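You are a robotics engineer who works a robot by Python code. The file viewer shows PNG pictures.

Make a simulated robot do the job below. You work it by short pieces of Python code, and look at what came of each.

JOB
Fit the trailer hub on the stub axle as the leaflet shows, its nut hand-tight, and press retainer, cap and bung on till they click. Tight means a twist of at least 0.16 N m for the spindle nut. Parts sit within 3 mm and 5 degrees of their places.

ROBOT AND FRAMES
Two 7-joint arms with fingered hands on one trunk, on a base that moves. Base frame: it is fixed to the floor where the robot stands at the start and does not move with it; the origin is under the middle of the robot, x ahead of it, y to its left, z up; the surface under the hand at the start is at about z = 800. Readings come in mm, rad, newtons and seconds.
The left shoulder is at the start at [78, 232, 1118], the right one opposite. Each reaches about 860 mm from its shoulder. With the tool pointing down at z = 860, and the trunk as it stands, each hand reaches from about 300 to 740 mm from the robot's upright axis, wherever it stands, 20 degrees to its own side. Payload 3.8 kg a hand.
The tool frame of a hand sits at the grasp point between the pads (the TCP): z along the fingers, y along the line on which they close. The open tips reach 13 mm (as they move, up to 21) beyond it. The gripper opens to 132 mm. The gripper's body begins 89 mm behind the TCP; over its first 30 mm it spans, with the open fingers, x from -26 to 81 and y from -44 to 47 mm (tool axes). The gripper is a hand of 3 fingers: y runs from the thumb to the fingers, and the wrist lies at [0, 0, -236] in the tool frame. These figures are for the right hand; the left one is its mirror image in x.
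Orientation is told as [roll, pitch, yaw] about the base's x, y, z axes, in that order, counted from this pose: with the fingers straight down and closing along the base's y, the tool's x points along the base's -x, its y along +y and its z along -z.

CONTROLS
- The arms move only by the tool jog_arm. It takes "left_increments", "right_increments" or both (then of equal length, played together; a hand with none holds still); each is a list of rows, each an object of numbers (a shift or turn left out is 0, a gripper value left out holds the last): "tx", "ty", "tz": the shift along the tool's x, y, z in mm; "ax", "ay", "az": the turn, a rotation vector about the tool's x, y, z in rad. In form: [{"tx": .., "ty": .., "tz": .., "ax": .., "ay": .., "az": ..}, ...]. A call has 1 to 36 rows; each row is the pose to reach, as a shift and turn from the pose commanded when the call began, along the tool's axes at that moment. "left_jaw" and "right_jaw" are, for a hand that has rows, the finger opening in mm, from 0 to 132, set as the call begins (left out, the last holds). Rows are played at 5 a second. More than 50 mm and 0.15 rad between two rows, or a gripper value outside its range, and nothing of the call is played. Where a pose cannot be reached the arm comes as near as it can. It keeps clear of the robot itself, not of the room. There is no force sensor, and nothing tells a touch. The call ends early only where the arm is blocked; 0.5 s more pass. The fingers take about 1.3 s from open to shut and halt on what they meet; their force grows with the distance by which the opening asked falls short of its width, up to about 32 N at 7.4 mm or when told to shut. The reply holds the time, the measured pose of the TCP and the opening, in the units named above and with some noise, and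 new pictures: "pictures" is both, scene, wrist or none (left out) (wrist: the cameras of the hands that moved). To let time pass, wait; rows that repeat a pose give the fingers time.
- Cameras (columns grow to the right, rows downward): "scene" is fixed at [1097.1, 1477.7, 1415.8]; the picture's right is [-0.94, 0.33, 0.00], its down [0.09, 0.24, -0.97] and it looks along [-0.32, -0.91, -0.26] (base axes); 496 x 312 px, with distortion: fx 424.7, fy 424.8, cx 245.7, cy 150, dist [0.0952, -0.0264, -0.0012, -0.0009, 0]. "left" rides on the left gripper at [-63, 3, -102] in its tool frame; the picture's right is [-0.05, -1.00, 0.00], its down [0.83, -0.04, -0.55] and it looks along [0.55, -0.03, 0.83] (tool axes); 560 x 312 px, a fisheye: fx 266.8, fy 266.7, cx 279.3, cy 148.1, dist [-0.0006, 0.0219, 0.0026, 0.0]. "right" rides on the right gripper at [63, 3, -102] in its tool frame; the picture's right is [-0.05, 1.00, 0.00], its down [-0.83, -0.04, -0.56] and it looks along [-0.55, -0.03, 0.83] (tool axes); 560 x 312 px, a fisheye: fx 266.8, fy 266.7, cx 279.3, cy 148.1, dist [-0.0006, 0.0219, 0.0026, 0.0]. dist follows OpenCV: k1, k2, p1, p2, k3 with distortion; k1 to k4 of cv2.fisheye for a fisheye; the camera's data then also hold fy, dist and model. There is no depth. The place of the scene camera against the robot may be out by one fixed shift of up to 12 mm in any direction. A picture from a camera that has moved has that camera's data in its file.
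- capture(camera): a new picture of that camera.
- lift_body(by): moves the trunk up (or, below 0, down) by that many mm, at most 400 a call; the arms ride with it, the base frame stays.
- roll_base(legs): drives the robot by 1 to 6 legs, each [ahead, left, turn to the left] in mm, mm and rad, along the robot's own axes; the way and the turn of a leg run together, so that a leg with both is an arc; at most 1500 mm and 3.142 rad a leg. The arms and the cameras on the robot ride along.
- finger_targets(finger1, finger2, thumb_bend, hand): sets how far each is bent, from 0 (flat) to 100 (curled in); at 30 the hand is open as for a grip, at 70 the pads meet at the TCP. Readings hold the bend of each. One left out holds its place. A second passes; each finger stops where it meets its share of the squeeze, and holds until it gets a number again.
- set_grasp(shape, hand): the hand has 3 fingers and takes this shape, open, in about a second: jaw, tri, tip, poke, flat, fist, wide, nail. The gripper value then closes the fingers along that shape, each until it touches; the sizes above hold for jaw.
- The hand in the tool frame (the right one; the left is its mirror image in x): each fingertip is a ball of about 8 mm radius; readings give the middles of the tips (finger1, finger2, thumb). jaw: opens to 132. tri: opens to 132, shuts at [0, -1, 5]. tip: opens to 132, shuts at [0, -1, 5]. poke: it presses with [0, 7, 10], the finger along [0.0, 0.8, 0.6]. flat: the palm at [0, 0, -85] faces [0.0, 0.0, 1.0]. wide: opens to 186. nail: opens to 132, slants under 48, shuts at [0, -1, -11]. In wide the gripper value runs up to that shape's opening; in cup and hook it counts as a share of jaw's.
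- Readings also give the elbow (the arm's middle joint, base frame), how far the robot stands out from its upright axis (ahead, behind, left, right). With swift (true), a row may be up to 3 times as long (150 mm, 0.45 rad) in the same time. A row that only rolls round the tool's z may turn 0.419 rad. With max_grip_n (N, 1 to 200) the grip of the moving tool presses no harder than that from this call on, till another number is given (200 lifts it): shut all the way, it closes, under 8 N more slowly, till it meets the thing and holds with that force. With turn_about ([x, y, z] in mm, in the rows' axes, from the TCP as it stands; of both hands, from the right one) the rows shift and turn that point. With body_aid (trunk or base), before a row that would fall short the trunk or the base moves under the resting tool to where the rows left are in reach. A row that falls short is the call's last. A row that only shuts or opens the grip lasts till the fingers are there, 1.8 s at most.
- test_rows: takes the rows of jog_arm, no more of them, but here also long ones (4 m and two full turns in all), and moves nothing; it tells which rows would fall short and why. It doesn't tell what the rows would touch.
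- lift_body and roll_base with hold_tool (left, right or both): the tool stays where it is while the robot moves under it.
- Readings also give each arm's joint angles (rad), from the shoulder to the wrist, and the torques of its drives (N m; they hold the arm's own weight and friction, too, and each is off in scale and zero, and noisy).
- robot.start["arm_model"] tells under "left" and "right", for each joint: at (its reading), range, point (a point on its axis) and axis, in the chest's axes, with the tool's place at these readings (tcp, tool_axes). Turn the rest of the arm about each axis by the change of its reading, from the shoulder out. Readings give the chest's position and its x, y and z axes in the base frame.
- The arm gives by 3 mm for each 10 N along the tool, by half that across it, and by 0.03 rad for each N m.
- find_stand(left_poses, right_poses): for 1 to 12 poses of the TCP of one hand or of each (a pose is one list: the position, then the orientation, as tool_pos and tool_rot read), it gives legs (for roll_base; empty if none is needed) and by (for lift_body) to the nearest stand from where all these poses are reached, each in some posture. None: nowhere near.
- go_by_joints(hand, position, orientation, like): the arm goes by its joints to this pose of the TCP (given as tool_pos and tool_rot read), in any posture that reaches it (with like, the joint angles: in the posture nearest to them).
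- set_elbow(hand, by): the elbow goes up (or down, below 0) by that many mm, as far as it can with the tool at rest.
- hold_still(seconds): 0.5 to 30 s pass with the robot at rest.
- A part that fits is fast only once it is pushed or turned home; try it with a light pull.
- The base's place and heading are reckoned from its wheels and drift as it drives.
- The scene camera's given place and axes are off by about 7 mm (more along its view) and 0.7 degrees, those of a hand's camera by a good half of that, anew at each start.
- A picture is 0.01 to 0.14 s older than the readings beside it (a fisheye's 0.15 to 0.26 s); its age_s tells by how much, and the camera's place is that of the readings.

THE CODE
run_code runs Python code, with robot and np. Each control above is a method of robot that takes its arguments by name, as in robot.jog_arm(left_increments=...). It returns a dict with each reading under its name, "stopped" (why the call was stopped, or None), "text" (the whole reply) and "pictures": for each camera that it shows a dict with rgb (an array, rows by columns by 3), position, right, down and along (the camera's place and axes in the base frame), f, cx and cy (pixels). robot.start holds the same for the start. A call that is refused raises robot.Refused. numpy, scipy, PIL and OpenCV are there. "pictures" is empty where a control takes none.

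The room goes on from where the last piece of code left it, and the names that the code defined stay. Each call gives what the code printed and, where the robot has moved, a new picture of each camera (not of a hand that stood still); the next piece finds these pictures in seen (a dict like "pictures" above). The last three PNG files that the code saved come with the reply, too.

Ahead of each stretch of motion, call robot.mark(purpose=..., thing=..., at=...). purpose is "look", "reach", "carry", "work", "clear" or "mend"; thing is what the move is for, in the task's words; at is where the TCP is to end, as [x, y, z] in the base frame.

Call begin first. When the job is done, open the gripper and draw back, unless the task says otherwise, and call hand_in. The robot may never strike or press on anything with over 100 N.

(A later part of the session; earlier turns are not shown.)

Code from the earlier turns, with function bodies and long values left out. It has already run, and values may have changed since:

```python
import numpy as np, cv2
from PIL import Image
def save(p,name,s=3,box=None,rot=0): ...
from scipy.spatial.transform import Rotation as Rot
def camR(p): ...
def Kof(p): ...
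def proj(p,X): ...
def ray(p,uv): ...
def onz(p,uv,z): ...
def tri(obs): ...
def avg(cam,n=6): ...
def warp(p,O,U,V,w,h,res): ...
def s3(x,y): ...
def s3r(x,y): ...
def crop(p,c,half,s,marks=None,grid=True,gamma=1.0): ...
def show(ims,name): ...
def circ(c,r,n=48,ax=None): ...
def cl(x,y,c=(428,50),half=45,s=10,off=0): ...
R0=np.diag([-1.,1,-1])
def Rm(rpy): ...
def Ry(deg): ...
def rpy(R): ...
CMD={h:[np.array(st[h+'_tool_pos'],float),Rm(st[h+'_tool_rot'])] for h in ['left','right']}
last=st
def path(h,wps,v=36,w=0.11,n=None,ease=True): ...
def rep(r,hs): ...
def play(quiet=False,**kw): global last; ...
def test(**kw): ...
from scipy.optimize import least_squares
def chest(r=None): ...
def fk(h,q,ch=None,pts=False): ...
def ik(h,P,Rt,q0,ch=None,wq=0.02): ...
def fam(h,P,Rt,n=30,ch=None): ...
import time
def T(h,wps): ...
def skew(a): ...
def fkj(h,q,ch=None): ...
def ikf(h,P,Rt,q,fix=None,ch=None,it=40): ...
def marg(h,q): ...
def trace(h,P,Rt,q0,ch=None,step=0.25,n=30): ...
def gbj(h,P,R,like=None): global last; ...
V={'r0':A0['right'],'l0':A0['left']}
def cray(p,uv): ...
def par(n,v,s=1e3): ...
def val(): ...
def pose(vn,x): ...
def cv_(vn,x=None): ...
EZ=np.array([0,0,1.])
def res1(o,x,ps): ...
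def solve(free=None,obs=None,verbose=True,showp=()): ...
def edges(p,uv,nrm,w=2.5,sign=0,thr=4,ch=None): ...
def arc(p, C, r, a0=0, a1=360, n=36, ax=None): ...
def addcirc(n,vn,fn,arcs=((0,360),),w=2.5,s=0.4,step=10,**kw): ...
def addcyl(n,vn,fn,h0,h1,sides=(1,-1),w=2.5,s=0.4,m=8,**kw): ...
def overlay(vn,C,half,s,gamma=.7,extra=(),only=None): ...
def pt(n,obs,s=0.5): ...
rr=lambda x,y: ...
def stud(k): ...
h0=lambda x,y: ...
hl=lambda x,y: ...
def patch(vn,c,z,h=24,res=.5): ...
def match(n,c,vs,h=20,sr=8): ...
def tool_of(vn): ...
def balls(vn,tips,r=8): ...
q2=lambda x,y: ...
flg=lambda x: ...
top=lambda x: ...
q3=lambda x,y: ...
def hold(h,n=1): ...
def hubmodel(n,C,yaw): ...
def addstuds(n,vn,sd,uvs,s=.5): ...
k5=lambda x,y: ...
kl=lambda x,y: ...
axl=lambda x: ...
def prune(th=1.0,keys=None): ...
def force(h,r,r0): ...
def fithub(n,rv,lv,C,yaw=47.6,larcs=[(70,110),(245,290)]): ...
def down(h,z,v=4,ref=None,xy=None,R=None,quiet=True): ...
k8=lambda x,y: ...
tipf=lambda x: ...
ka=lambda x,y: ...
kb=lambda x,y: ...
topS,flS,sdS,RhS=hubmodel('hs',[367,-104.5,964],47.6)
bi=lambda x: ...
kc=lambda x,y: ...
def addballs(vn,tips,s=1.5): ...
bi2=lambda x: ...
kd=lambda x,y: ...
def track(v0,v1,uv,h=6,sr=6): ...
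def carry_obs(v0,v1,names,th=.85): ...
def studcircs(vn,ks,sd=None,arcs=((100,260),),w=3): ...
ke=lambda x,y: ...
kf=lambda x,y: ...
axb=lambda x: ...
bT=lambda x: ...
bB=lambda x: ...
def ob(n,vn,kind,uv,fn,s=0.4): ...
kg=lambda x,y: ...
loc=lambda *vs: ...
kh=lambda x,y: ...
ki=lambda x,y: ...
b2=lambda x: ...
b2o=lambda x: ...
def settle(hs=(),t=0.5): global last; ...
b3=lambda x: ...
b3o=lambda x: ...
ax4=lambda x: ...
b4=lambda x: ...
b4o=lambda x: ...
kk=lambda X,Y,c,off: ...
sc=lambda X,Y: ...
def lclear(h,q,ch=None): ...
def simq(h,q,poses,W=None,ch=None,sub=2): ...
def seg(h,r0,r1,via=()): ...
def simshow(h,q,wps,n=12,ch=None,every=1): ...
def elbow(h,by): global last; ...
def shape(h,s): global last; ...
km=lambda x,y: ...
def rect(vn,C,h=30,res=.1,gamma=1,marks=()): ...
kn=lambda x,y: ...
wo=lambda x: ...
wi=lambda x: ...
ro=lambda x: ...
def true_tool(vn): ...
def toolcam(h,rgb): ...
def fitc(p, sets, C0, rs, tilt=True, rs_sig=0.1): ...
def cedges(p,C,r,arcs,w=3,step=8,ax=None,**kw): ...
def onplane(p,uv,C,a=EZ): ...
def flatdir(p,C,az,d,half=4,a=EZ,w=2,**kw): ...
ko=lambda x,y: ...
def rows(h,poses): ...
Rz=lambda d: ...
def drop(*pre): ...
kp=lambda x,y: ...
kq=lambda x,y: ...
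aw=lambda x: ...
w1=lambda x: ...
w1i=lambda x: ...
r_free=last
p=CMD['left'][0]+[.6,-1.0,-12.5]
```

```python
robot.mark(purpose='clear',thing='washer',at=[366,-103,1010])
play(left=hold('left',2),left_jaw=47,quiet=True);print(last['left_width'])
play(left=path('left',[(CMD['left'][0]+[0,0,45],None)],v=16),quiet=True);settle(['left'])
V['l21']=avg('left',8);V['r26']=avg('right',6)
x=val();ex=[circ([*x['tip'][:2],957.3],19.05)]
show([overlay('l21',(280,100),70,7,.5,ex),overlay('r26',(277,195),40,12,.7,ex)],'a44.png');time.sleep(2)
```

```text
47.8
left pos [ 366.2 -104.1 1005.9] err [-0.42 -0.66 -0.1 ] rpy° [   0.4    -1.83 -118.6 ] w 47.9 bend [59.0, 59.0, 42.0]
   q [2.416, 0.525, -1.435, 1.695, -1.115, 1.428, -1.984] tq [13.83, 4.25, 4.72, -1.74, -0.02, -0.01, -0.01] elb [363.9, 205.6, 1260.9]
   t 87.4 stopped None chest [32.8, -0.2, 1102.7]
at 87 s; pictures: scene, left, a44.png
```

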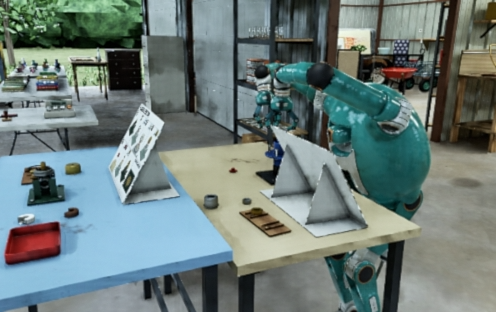

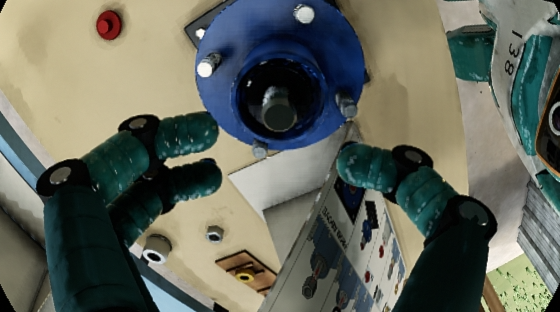

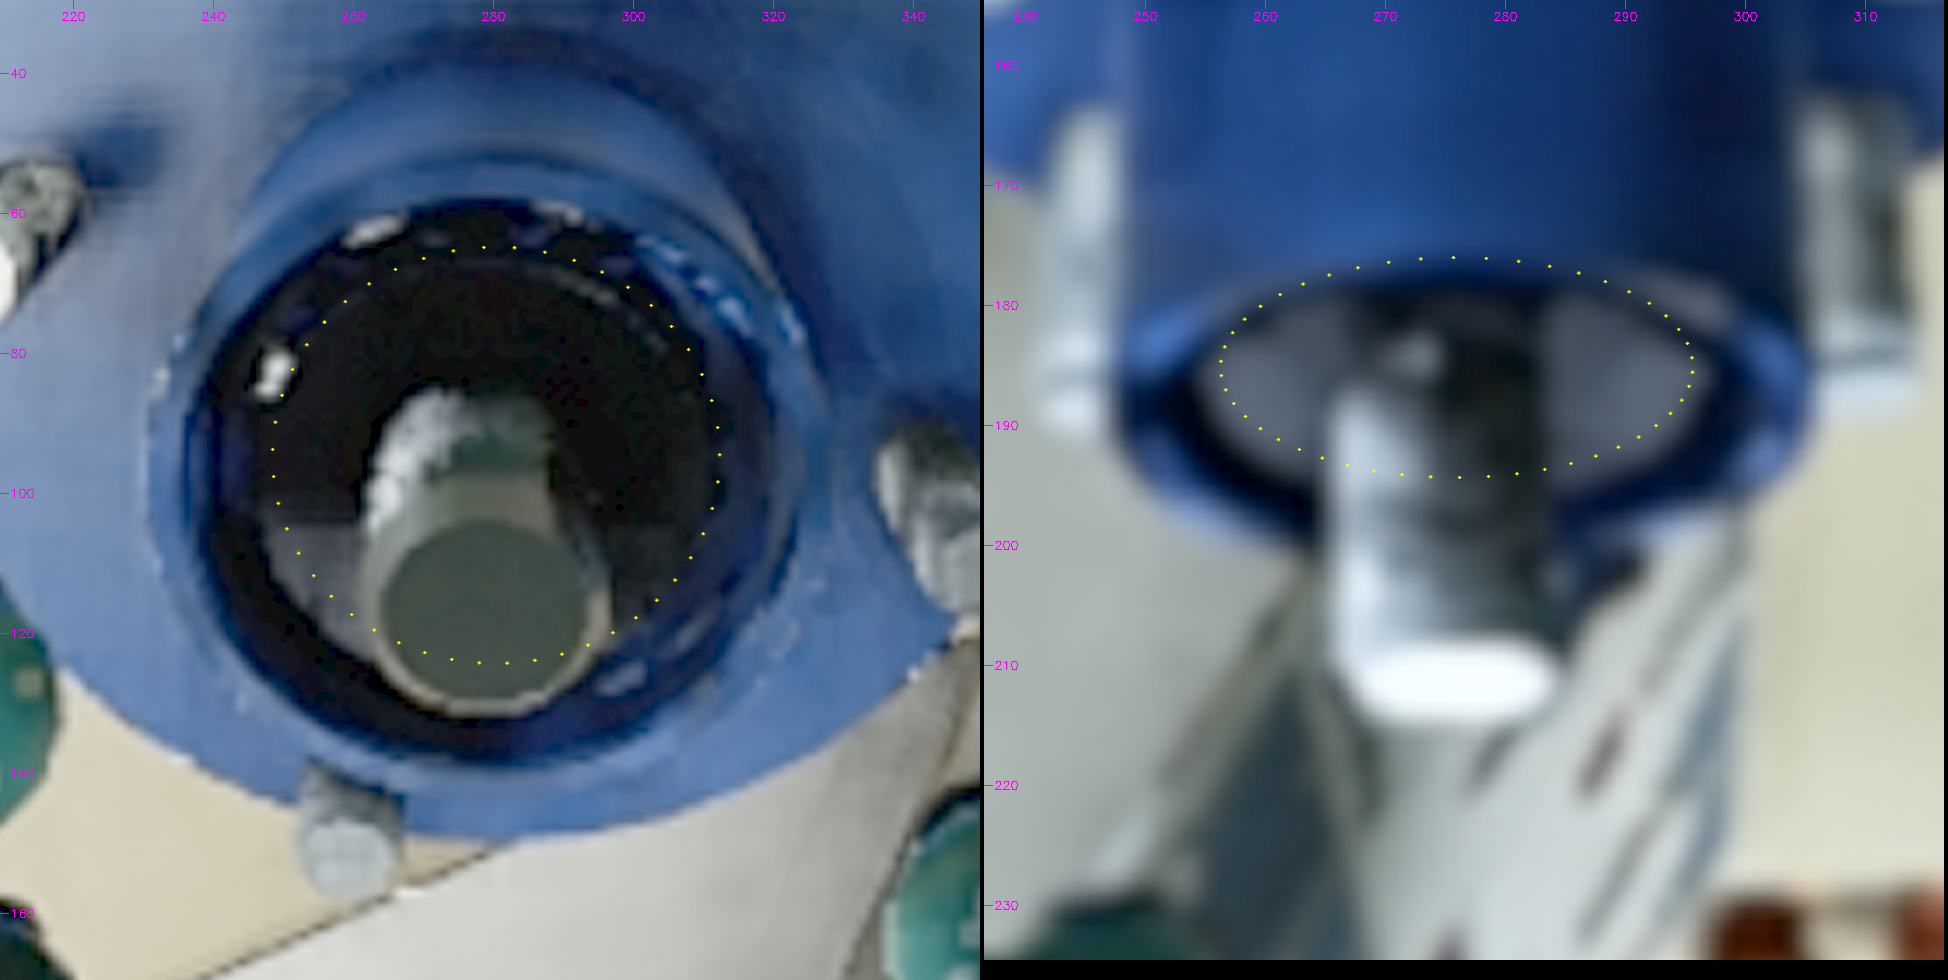

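```python
wp=[([385,-85,1065],Ry(-100)),([470,10,1115],Ry(-55)),([570,95,1085],Ry(-10)),([597,120,980],Ry(15)),([599,122.6,872],Ry(30))]
qe=simshow('left',last['left_joint angles'],wp+[([599,122.6,816],None)],10)
x=val()
show([rect('l11',x['N'],25,.1),rect('l12',x['N'],25,.1),rect('l21',x['N'],25,.1)],'a45.png');time.sleep(2)
```

```text
[ 382.  -88. 1060.] [ 2.51  0.57 -1.44  1.6  -1.02  1.53 -1.81] elb [ 352.  210. 1291.] clear 169 marg 0.46
   [ 406.  -61. 1088.] [ 2.55  0.64 -1.47  1.55 -0.97  1.58 -1.64] elb [ 343.  230. 1305.] clear 157 marg 0.42
   [ 438.  -24. 1108.] [ 2.57  0.72 -1.53  1.49 -0.95  1.62 -1.49] elb [ 337.  256. 1312.] clear 145 marg 0.39
   [ 472.   12. 1115.] [ 2.57  0.78 -1.59  1.43 -0.94  1.64 -1.34] elb [ 334.  275. 1313.] clear 139 marg 0.37
   [ 511.   46. 1110.] [ 2.56  0.81 -1.66  1.34 -0.96  1.65 -1.2 ] elb [ 336.  286. 1307.] clear 139 marg 0.36
   [ 550.   78. 1098.] [ 2.52  0.82 -1.73  1.23 -0.97  1.64 -1.06] elb [ 342.  290. 1297.] clear 145 marg 0.37
   [ 577.  101. 1074.] [ 2.49  0.82 -1.79  1.16 -0.97  1.6  -0.88] elb [ 349.  293. 1286.] clear 145 marg 0.41
   [595. 118. 999.] [ 2.39  0.83 -1.87  1.22 -1.    1.44 -0.62] elb [ 362.  304. 1258.] clear 129 marg 0.56
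   [599. 122. 910.] [ 2.28  0.81 -1.94  1.28 -1.05  1.26 -0.36] elb [ 375.  305. 1224.] clear 128 marg 0.62
   [599. 123. 816.] [ 2.15  0.74 -1.99  1.26 -1.1   1.09 -0.26] elb [ 390.  297. 1177.] clear 69 marg 0.57
at 87 s; pictures: a45.png
```

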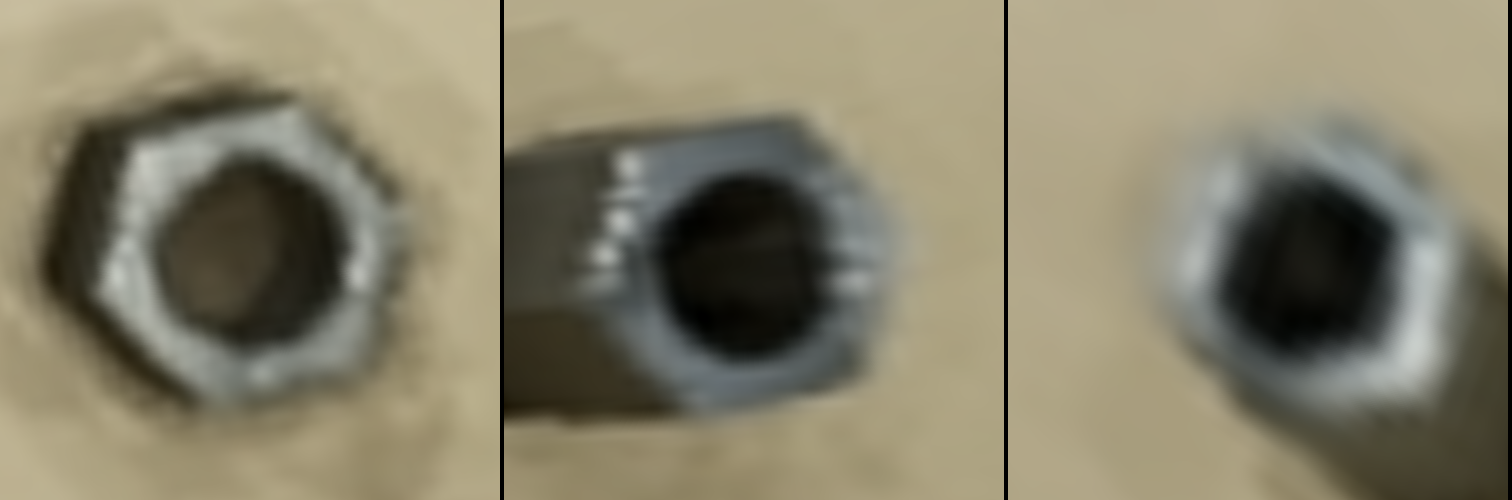

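```python
robot.mark(purpose='reach',thing='spindle nut',at=[599,122.6,817])
wp=[([385,-85,1065],Ry(-95)),([470,10,1115],Ry(-50)),([570,95,1085],Ry(-3)),([597,120,980],Ry(25)),([599,122.6,862],Ry(44))]
pp=path('left',wp,v=40,w=.135);print(len(pp));r=test(left=pp)
if 'every row' in r['text']:
    shape('left','jaw')
    play(left=pp,left_jaw=48,quiet=True);settle(['left']);print(last['left_fingertips'],lclear('left',np.array(last['left_joint angles'])))
    V['l22']=avg('left',6)
    show([overlay('l22',val()['N'],50,8,.7,[circ(val()['N'],9.5)]),rect('l22',val()['N'],25,.07,.7)],'a46.png');time.sleep(2)
```

```text
27
every row is in reach
left fingertips at the last pose, as now bent (base frame): [[586.0, 153.0, 873.0], [568.0, 137.0, 873.0], [622.0, 99.0, 874.0]]
jaw 129.8 [30.0, 30.0, 32.0] [[-11.7, 73.7, 5.3], [11.7, 74.4, 4.4], [-0.4, -74.3, 3.5]]
left pos [598.4 123.1 861.5] err [-0.6  0.5 -0.5] rpy° [ 0.06  0.06 43.89] w 49.0 bend [56.0, 55.0, 55.0]
   q [2.246, 0.773, -2.019, 1.288, -1.033, 1.147, -0.031] tq [18.05, 4.01, 3.79, -2.16, -0.05, 0.03, -0.02] elb [380.5, 297.3, 1206.3]
   t 94.5 stopped None chest [33.5, 0.2, 1102.0]
[[-12.6, 31.2, 4.8], [12.1, 32.0, 5.5], [0.1, -33.6, 4.0]] 98.88747598886766
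at 95 s; pictures: scene, left, a46.png
```

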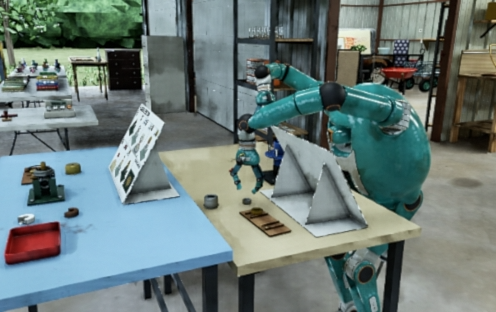

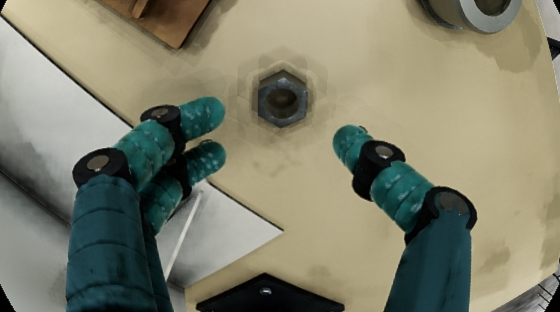

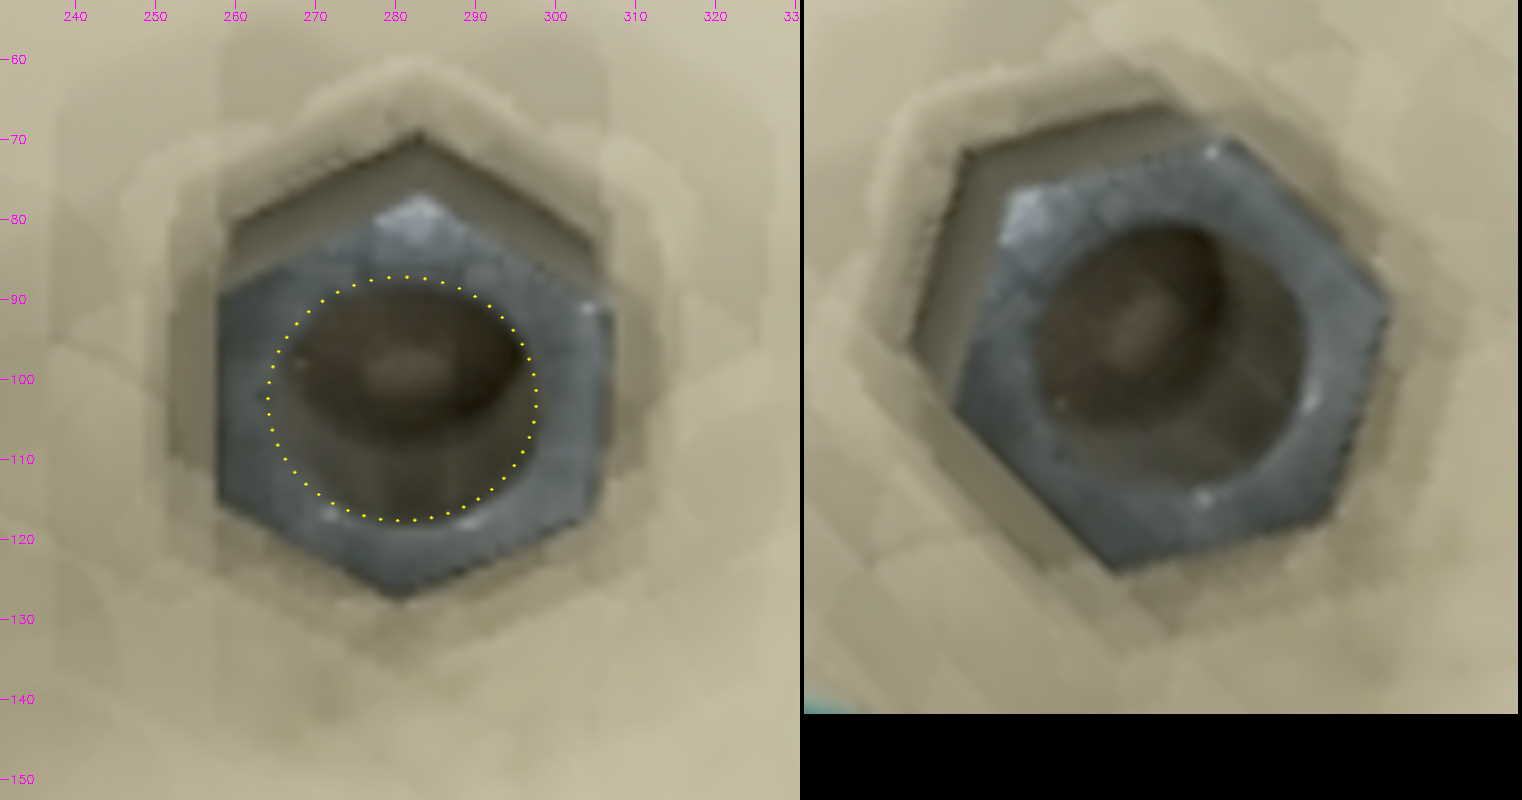

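```python
cn=np.round(proj(cv_('l22'),val()['N'])[0]);kr=lambda x,y: cl(x,y,cn,50,8)
par('Ny',44);par('Rn',16);par('hn',17)
def nc(k,bot=0,n='N'): return lambda x: x[n]+np.array([x['Rn']*np.cos(np.radians(x[n+'y']+60*k)),x['Rn']*np.sin(np.radians(x[n+'y']+60*k)),-x['hn']*bot])
for k,uv in enumerate([kr(421,190),kr(218,296),kr(217,501),kr(400,603),kr(596,516),kr(615,312)]): ob('nc%d'%k,'l22','pt',uv,nc(k),.3)
for k,uv in {0:kr(418,130),1:kr(230,226),5:kr(596,243)}.items(): ob('nb%d'%k,'l22','pt',uv,lambda x,k=k:np.r_[nc(k)(x)[:2],x['zt']-1],.4)
ob('N','l21','pt',proj(cv_('l21'),[599-.5,122.6-0,820.5])[0]+0,lambda x:x['N'],1.5)
fr=['N','Ny','Rn','v_l22'];solve(fr,loc('l22')+['N@l11','N@l12'],True,fr)
P,Rt=true_tool('l22');x=val();print(P,'in tool',Rt.T@(x['N']-P),'zt',x['zt'])
```

```text
rms {'nc0@l22': 0.28, 'nc1@l22': 0.11, 'nc2@l22': 0.13, 'nc3@l22': 0.07, 'nc4@l22': 0.08, 'nc5@l22': 0.05, 'nb0@l22': 0.09, 'nb1@l22': 0.05, 'nb5@l22': 0.21, 'N@l11': 0.14, 'N@l12': 1.22}
N [599.46 121.05 816.54] +- [0.47 0.65 0.48]
Ny [44.45] +- [0.34]
Rn [16.48] +- [0.15]
v_l22 [ 0.41 -0.09 -0.15  1.59  0.68  0.1 ] +- [0.69 0.7  1.19 3.52 3.51 3.92]
[598.61 123.05 860.54] in tool [ 0.79 -1.99 44.  ] zt 802.3002311975577
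at 95 s; pictures: none, as the robot has not moved
```

```python
Rn_=Ry(44.4);r_free=last
Gn=CMD['left'][0]+(x['N']-P)*np.array([1,1,0])-Rn_[:,1]*.6-np.array([CMD['left'][0][0]-P[0],CMD['left'][0][1]-P[1],0])*.5
print(Gn)
F,e=down('left',814.5,12,r_free,Gn[:2],Rn_);print('clear',lclear('left',np.array(last['left_joint angles'])))
play(left=hold('left',2),left_jaw=0,max_grip_n=14);print(last['left_fingertips'])
V['l23']=avg('left',4)
robot.mark(purpose='carry',thing='spindle nut',at=[365,-105,998])
play(left=path('left',[(CMD['left'][0]+[0,0,34],None)],v=11));print(last['left_fingertips'])
V['l24']=avg('left',6)
show([crop(V['l23'],(280,135),60,7,gamma=.7),crop(V['l24'],(280,135),60,7,gamma=.7)],'a47.png');time.sleep(2)
```

```text
[600.08 120.39 862.  ]
z 814.5 err [0.22 1.31 1.4 ] F [0.1 0.2 0.7] w 49.0 rpy [ 0.   0.1 44.4] 
clear 72.69766422907934
left pos [600.2 121.6 815.9] err [0.12 1.21 1.4 ] rpy° [ 0.    0.11 44.23] w 24.3 bend [66.0, 63.0, 63.0]
   q [2.199, 0.73, -2.065, 1.265, -1.035, 1.063, -0.024] tq [17.87, 3.37, 3.69, -2.19, -0.02, -0.02, -0.01] elb [390.4, 291.1, 1182.2]
   t 97.6 stopped None chest [34.2, -0.2, 1099.4]
[[-12.2, 15.7, 4.2], [12.6, 19.5, 5.1], [-0.3, -18.8, 3.2]]
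left pos [599.3 119.7 848.3] err [-0.78 -0.69 -0.2 ] rpy° [ 0.    0.17 44.23] w 23.6 bend [66.0, 63.0, 63.0]
   q [2.251, 0.759, -2.046, 1.285, -1.019, 1.119, -0.026] tq [18.22, 3.45, 3.74, -2.45, 0.02, 0.07, -0.03] elb [384.6, 295.0, 1200.7]
   t 98.8 stopped None chest [34.2, -0.2, 1099.4]
[[-12.2, 15.7, 4.2], [12.6, 19.5, 5.1], [-0.3, -18.8, 3.2]]
at 99 s; pictures: scene, left, a47.png
```

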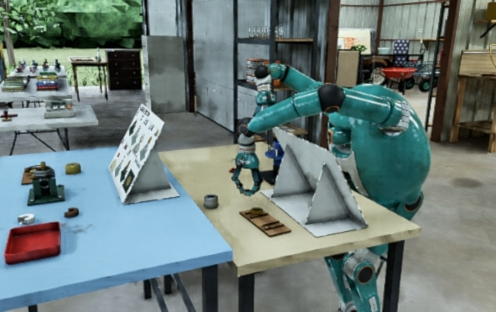

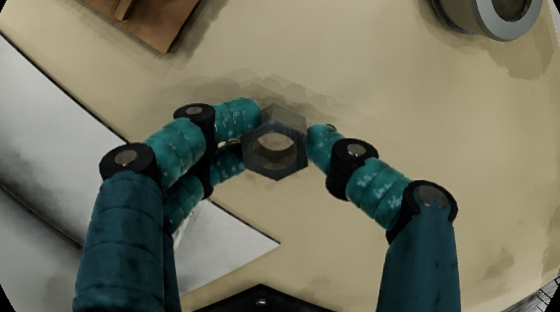

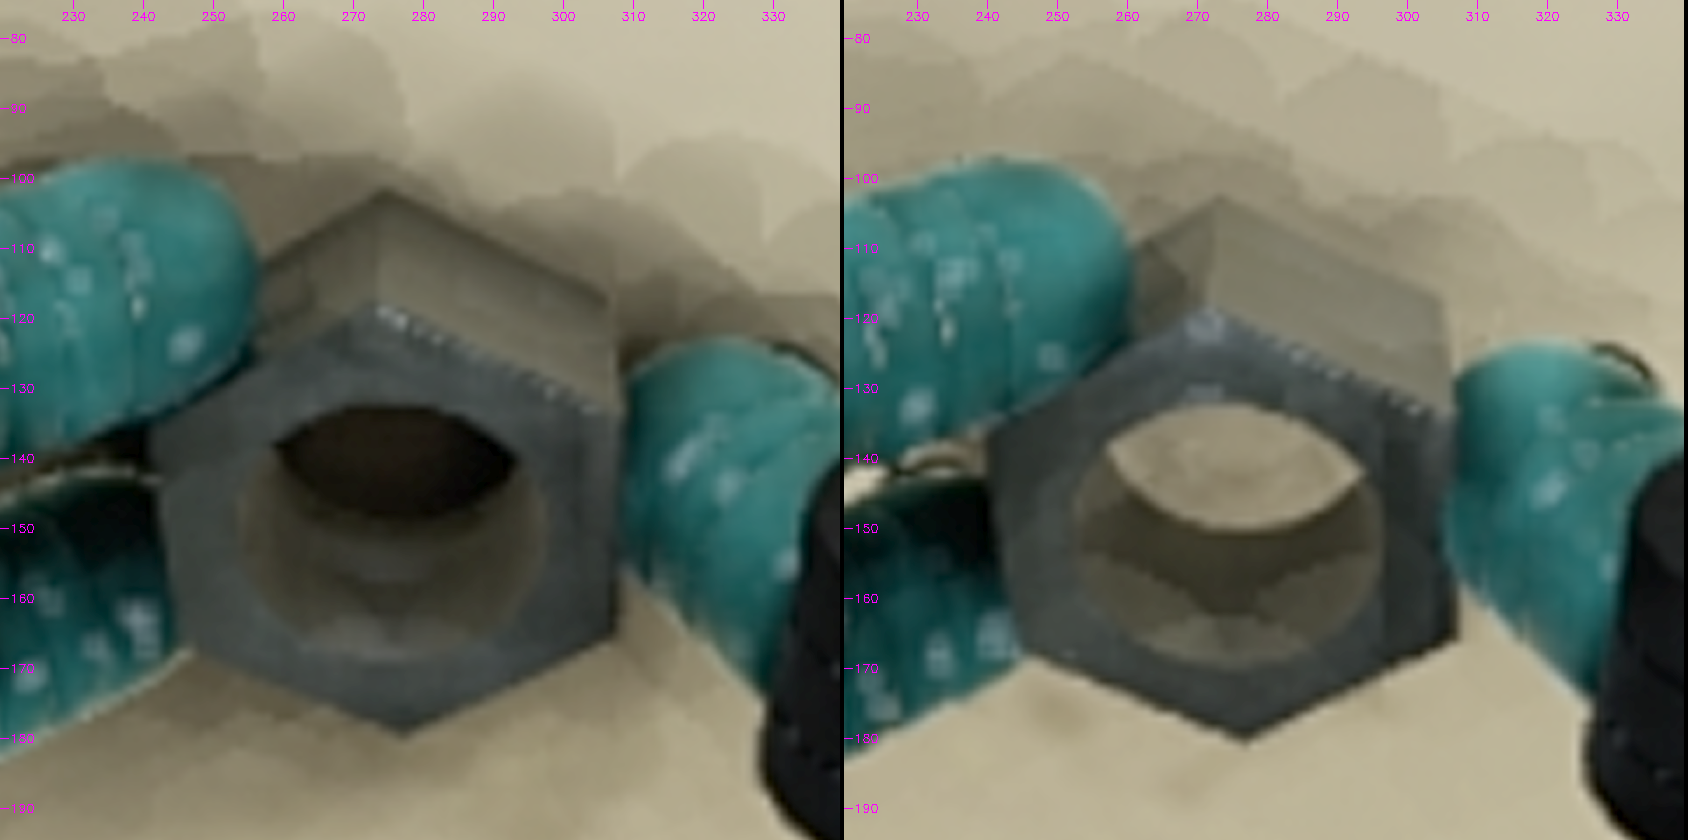

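```python
def fitnut(rgb,topc,botc,z0=(-3,1,2,0,0,0),hn=16.3,free_h=True):
    p=toolcam('left',rgb)
    def pts(z):
        R=cv2.Rodrigues(np.r_[z[3:5],0.])[0];f=lambda k,b: z[:3]+R@np.array([16.48*np.cos(z[5]+k*np.pi/3),16.48*np.sin(z[5]+k*np.pi/3),-b*z[6]])
        return np.array([f(k,0) for k in topc]+[f(k,1) for k in botc])
    uv=np.array(list(topc.values())+list(botc.values()))
    s=least_squares(lambda z:np.r_[((proj(p,pts(z))-uv)/.4).ravel(),(z[6]-hn)/(1. if free_h else .05),z[3:5]/.1],np.r_[z0,hn]);z=s.x
    print('nut in hand',z[:3],'tilt',np.degrees(z[3:5]),'yaw',np.degrees(z[5]).round(1),'h',z[6].round(2),'rms',np.sqrt(np.mean((s.fun[:-3]*.4)**2)).round(2),'sd',np.sqrt(np.diag(np.linalg.inv(s.jac.T@s.jac)))[:3]);return z
ks_=lambda x,y,o=0: cl(x,y,(280,135),60,7,o)
fitnut(V['l23']['rgb'],{0:ks_(378,298),1:ks_(148,420),2:ks_(177,645),3:ks_(405,738),4:ks_(620,630),5:ks_(625,420)},{0:ks_(385,187),5:ks_(610,300)})
NH=fitnut(V['l24']['rgb'],{0:ks_(1208,301,844),1:ks_(985,425,844),2:ks_(1013,650,844),3:ks_(1246,744,844),4:ks_(1461,636,844),5:ks_(1455,418,844)},{0:ks_(1220,196,844),5:ks_(1441,300,844)})
TIP=val()['tip'].copy()
def nutpose(yaw,ztop,xy=None,nh=None):
    nh=NH if nh is None else nh
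    H=Rz(yaw)@Rot.from_rotvec([-nh[3],-nh[4],0]).as_matrix();c=np.r_[TIP[:2] if xy is None else xy,ztop]
    return c-H@nh[:3],H@R0
wp=[([597,118,980],Ry(60)),([570,92,1095],Ry(80)),([470,5,1125],Ry(105)),([385,-85,1075],Ry(128)),nutpose(140,TIP[2]+16.3+12)]
pp=path('left',wp,v=38,w=.135);print(len(pp),wp[-1][0]);r=test(left=pp)
simshow('left',last['left_joint angles'],wp,4)
```

```text
nut in hand [-1.88  1.26  3.58] tilt [-1.39 -0.28] yaw 5.2 h 15.13 rms 0.39 sd [0.32 0.07 0.48]
nut in hand [-2.49  1.77  3.12] tilt [-1.86  1.37] yaw 6.2 h 15.62 rms 0.39 sd [0.32 0.07 0.48]
20 [ 363.91 -102.12 1010.29]
every row is in reach
left fingertips at the last pose, as now bent (base frame): [[344.0, -106.0, 1008.0], [360.0, -125.0, 1006.0], [376.0, -87.0, 1007.0]]
   [596. 117. 999.] [ 2.49  0.8  -2.03  1.22 -0.88  1.38  0.23] elb [ 356.  291. 1274.] clear 129 marg 0.48
   [ 544.   70. 1110.] [ 2.73  0.75 -2.05  1.2  -0.72  1.54  0.74] elb [ 317.  264. 1334.] clear 152 marg 0.24
   [ 432.  -35. 1114.] [ 2.95  0.62 -2.06  1.46 -0.53  1.38  1.46] elb [ 269.  214. 1381.] clear 157 marg 0.02
   [ 364. -102. 1010.] [ 2.98  0.4  -2.12  1.65 -0.39  1.04  2.02] elb [ 256.  143. 1376.] clear 168 marg -0.02
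at 99 s; pictures: scene
```

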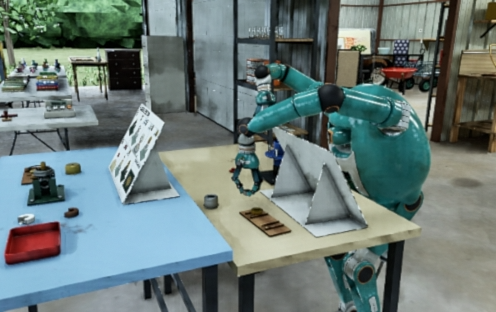

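```python
play(left=pp,quiet=True);settle(['left']);print(last['left_fingertips'])
V['l25']=avg('left',8);V['r27']=avg('right',6)
x=val();ex=[TIP]+[sdS(k)(x) for k in range(4)]
show([overlay('l25',(280,100),100,6,.6,ex),overlay('r27',(277,210),40,12,.7,ex)],'a48.png');time.sleep(2)
```

```text
left pos [ 364.9 -101.3 1011. ] err [0.99 0.82 0.71] rpy° [  1.89  -1.43 140.09] w 23.0 bend [66.0, 63.0, 63.0]
   q [2.663, 0.52, -1.726, 1.658, -0.831, 1.255, 2.347] tq [13.4, 5.96, 3.92, -3.09, 0.01, 0.05, -0.03] elb [326.3, 186.3, 1319.4]
   t 103.7 stopped None chest [33.6, 0.3, 1100.4]
[[-12.2, 14.7, 4.2], [12.6, 19.5, 5.1], [-0.3, -18.8, 3.2]]
at 104 s; pictures: scene, left
```

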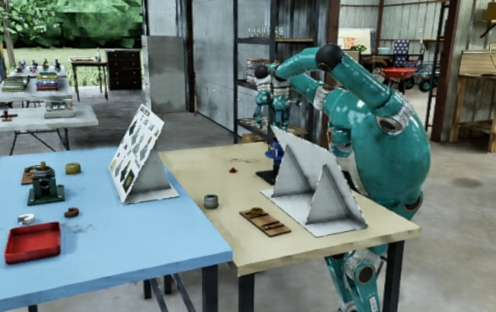

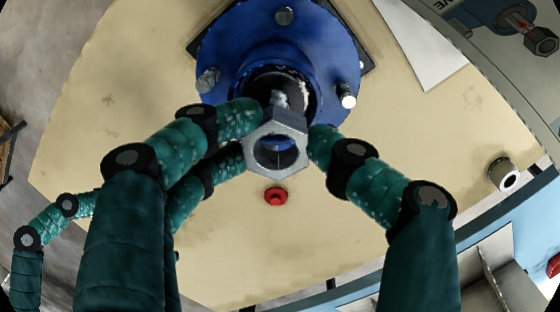

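View /workdir/runs/start0/a48.png

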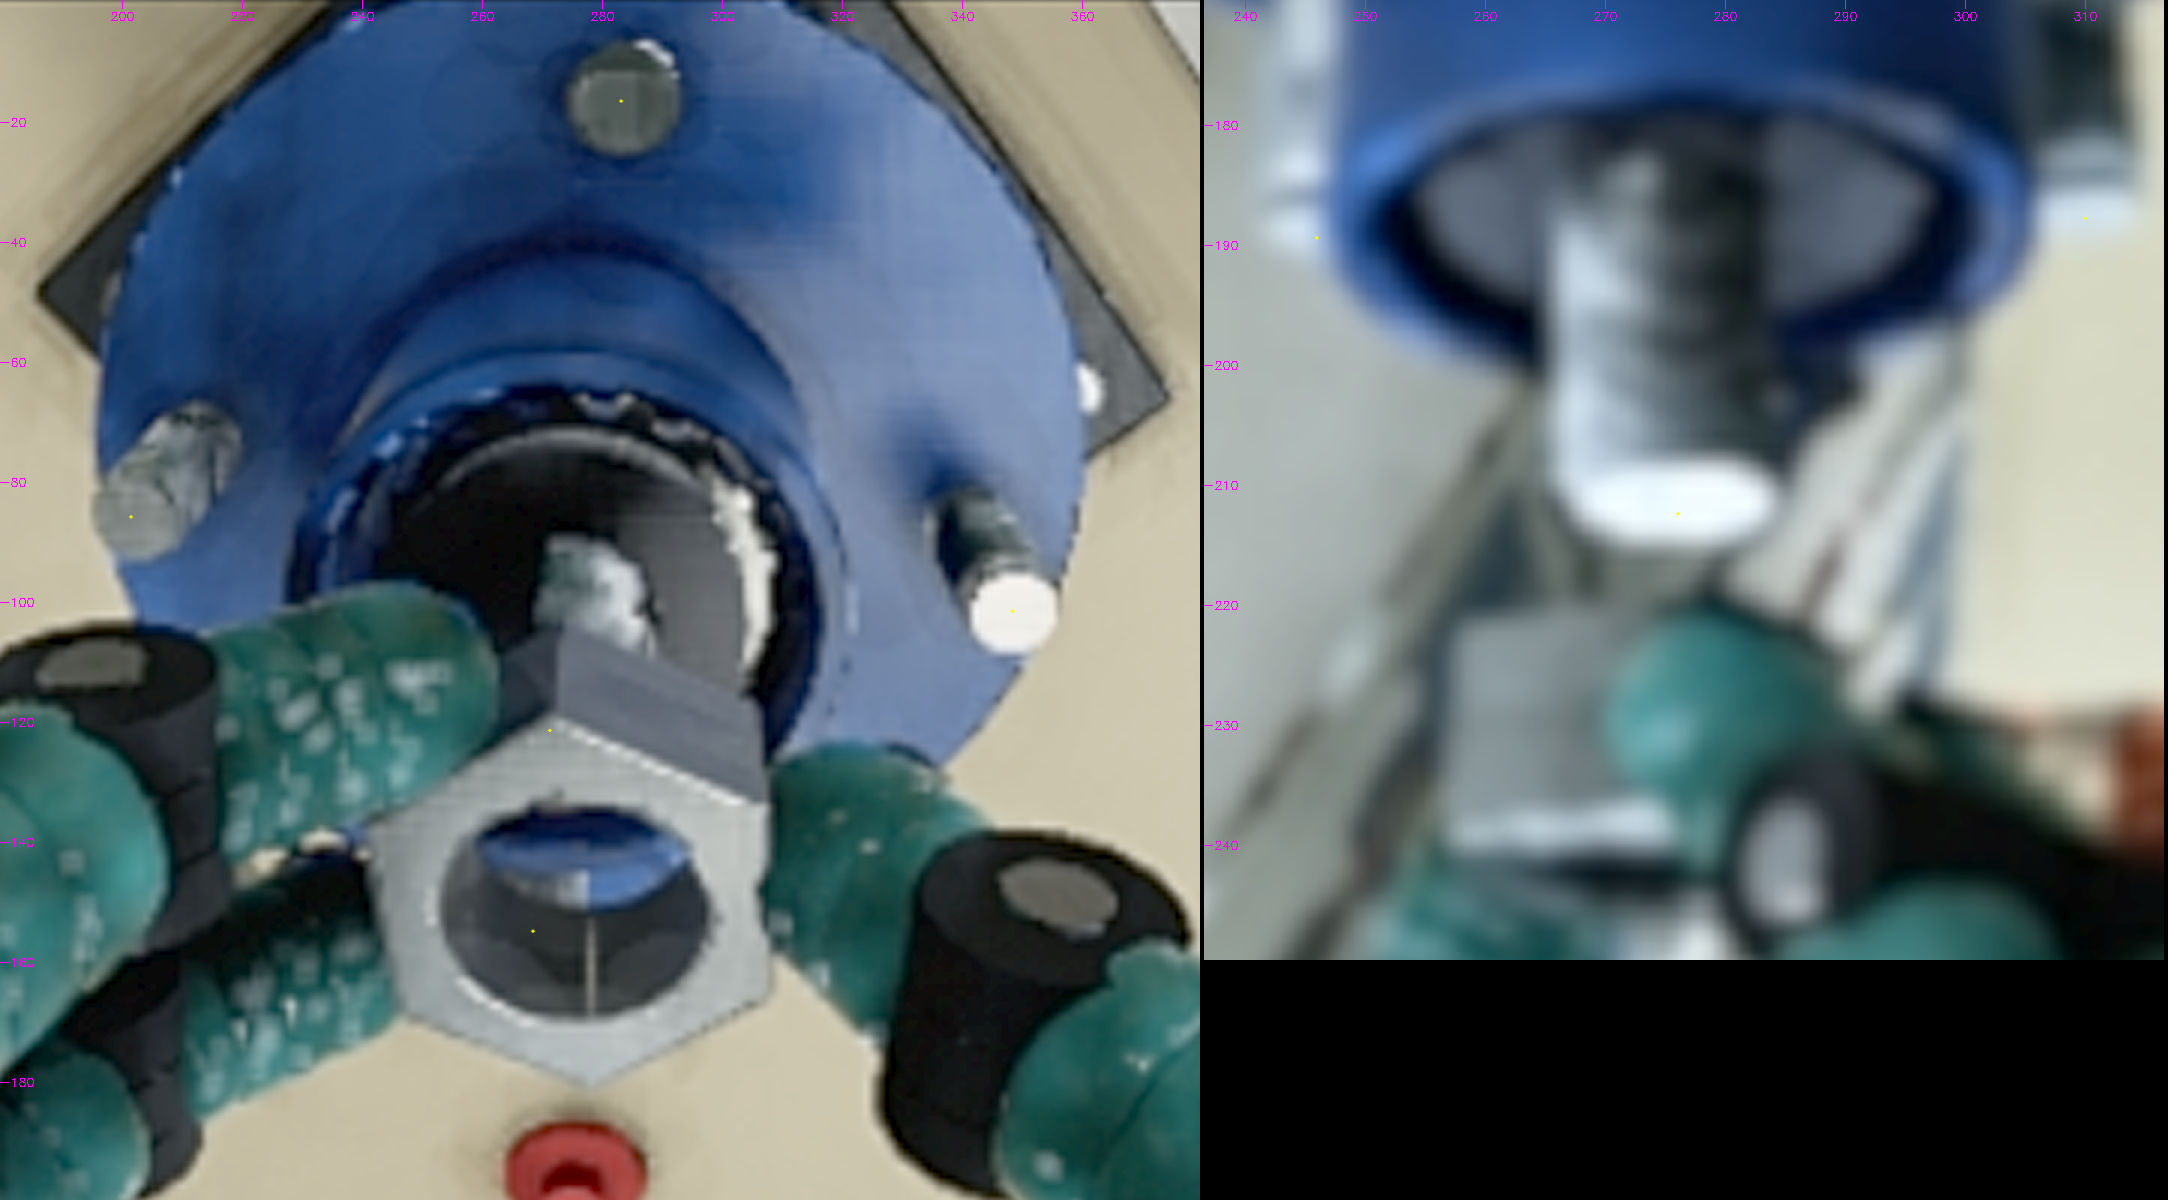

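```python
kt=lambda x,y: cl(x,y,(280,100),100,6)
addstuds('hs','l25',sdS,[kt(625,103),kt(134,521),kt(1014,613)],.4);addcirc('hsf','l25',flS,[(40,70),(290,320),(250,265)],s=.3,w=3,step=6)
solve(['v_l25'],loc('l25'),True,['v_l25'])
NH=fitnut(V['l25']['rgb'],{0:kt(556,717),1:kt(368,828),2:kt(398,1010),3:kt(592,1088),4:kt(775,990),5:kt(768,805)},{0:kt(563,625),5:kt(755,708)},hn=15.6,free_h=False)
def nutworld(vn,nh):
    P,Rt=true_tool(vn);H=Rt@R0;a=H@cv2.Rodrigues(np.r_[nh[3:5],0.])[0][:,2];c=P+H@nh[:3]
    print('top',c,'bottom',c-a*15.6,'axis tilt',np.degrees(a[:2]),'offset bottom',(c-a*15.6-val()['tip']));return c,a,H
c,a,H=nutworld('l25',NH)
cor=[c+H@cv2.Rodrigues(np.r_[NH[3:5],0.])[0]@np.array([16.48*np.cos(NH[5]+k*np.pi/3),16.48*np.sin(NH[5]+k*np.pi/3),-b*15.6]) for k in range(6) for b in (0,1)]
ob('tip','r27','pt',cl(1671,502,(277,210),40,12,1204),lambda x:x['tip'],.3);solve(['v_r27'],loc('r27'),False)
show([overlay('r27',(277,220),35,12,.7,cor),crop(V['l25'],(525,35),35,12,gamma=.6)],'a49.png');time.sleep(2)
```

```text
rms {'hss1@l25': 0.31, 'hss2@l25': 0.27, 'hss0@l25': 0.23, 'hsf@l25': 1.55}
v_l25 [-0.62 -0.13 -0.39  0.44  2.76  1.37] +- [0.6  0.58 0.4  3.11 2.82 2.75]
nut in hand [-3.56  1.16  1.94] tilt [-1.08  0.75] yaw 7.3 h 15.59 rms 0.34 sd [0.26 0.07 0.42]
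top [ 367.62 -103.22 1012.47] bottom [ 367.34 -103.22  996.87] axis tilt [1.   0.01] offset bottom [ 2.55  1.82 11.76]
at 104 s; pictures: a49.png
```

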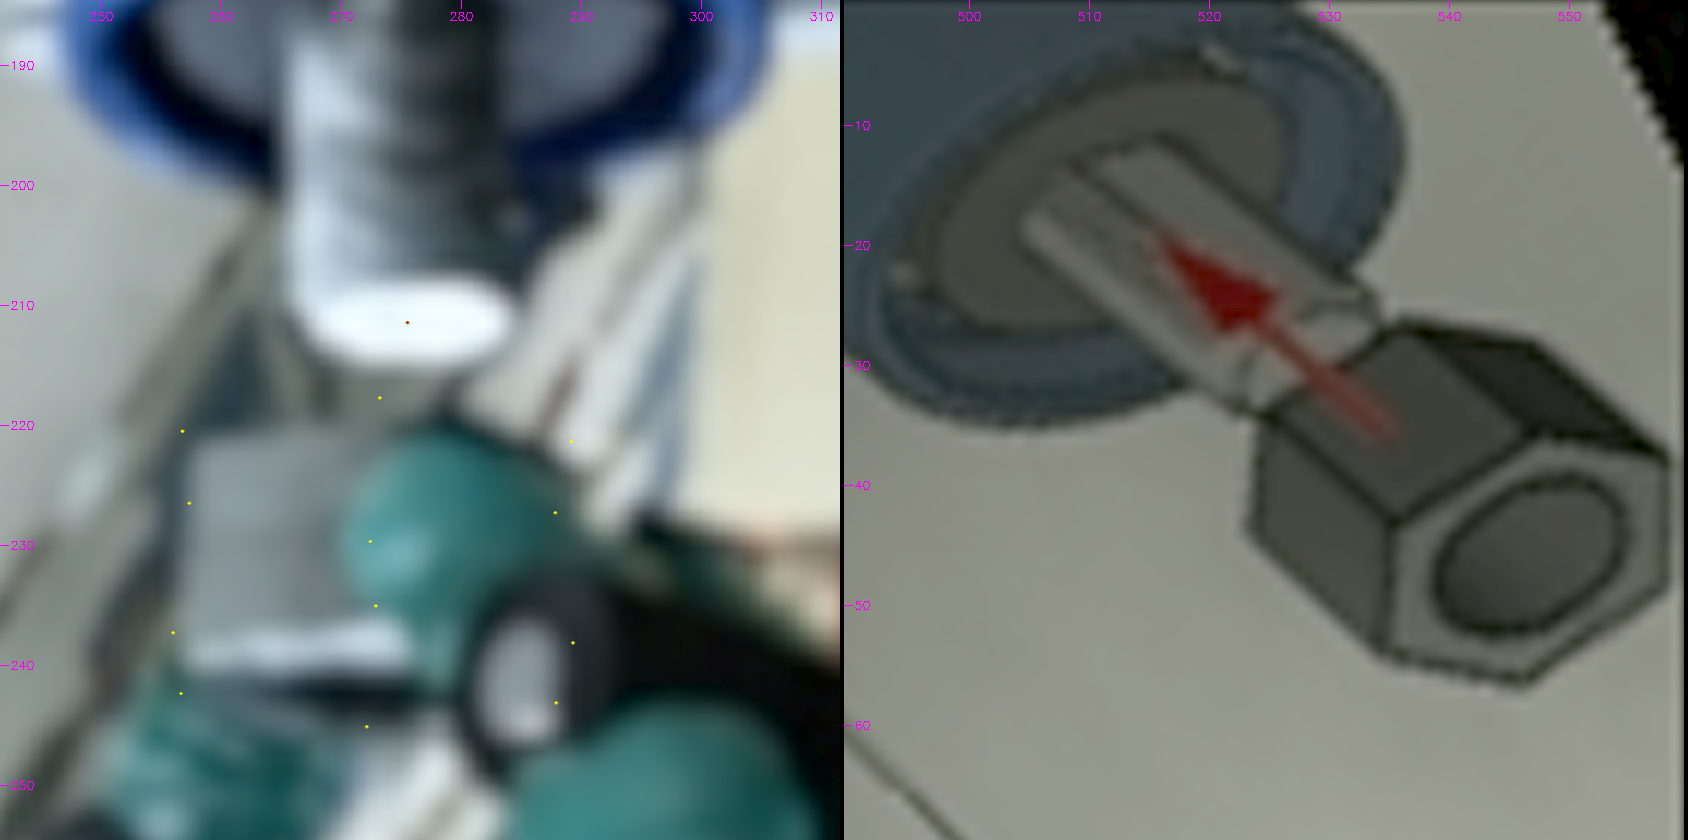

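```python
NH[:3]+=np.array([.75,0,1.2]);c,a,H=nutworld('l25',NH)
r_free=last
# desired nut pose, as a correction of the commanded pose
dR=Rot.from_rotvec(np.cross(a,EZ)*.7).as_matrix();Pc,Rc=CMD['left'];cn_=Pc+Rc@R0@NH[:3]
tgt=np.r_[val()['tip'][:2],val()['tip'][2]+15.6-0.5];cn2=cn_+(tgt-c);R2=dR@Rc;P2=cn2-R2@R0@NH[:3];print(P2)
play(left=path('left',[(P2+[0,0,6],R2),(P2,R2)],v=4),quiet=True);settle(['left']);print(force('left',last,r_free))
V['l26']=avg('left',8);V['r28']=avg('right',6)
show([overlay('l26',(280,100),100,6,.6,ex),overlay('r28',(277,210),40,12,.7,ex)],'a50.png');time.sleep(2)
```

```text
top [ 367.09 -102.73 1013.69] bottom [ 366.82 -102.74  998.09] axis tilt [1.   0.01] offset bottom [ 2.02  2.31 12.98]
[ 361.66 -104.43  996.8 ]
left pos [ 361.5 -103.2  996.8] err [-0.16  1.23 -0.  ] rpy° [  1.78  -1.03 140.15] w 23.0 bend [66.0, 63.0, 63.0]
   q [2.656, 0.506, -1.737, 1.684, -0.852, 1.215, 2.374] tq [13.1, 5.73, 3.97, -3.24, 0.05, 0.0, -0.01] elb [331.4, 185.4, 1317.9]
   t 105.4 stopped None chest [33.6, 0.3, 1100.4]
[0.1  0.28 0.28]
at 105 s; pictures: scene, left
```

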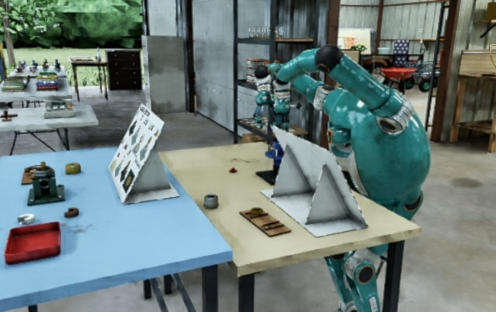

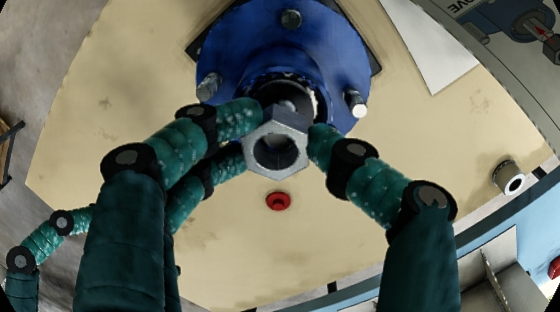

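```python
def show(ims,name):
    h=max(i.shape[0] for i in ims);im=np.hstack([np.pad(i,((0,h-i.shape[0]),(0,4),(0,0))) for i in ims])
    assert im.shape[1]<=2000,im.shape
    Image.fromarray(im).save(name)
def pin(vn,v0=None,w=4):
    # pin a view to the seated hub by its stud tops and flange
    x=val();p=cv_(vn)
    for it,ww in enumerate([w,2]):
        n=0
        for k in range(4):
            C=sdS(k)(val());uv=proj(cv_(vn),C)[0]
            if uv[1]<112 and uv[1]>8:
                try: addcirc('sc%d'%k,vn,lambda x,k=k:(sdS(k)(x),x['rst']),[(95,265)],w=ww,s=.35,step=17);n+=1
                except Exception as e: pass
        solve(['v_'+vn],loc(vn),False)
    prune(1.,loc(vn));solve(['v_'+vn],loc(vn),True,['v_'+vn])
print(val()['rst']);pin('l26')
c,a,H=nutworld('l26',NH)
show([overlay('l26',(280,100),100,5,.6,[circ(TIP,7.3)]),crop(V['l26'],(276,148),30,8,gamma=.4),crop(V['r28'],(277,215),25,10,gamma=.7)],'a51.png')
```

```text
5.329999306654791
rms {'sc0@l26': 0.38, 'sc1@l26': 0.42, 'sc2@l26': 0.51}
v_l26 [ 0.94  0.78 -0.17 -1.37 -1.63  1.6 ] +- [0.48 0.58 0.26 3.44 2.64 1.79]
top [ 363.35 -105.44 1001.19] bottom [ 363.18 -105.56  985.59] axis tilt [0.6  0.42] offset bottom [-1.61 -0.52  0.47]
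at 105 s; pictures: a51.png
```

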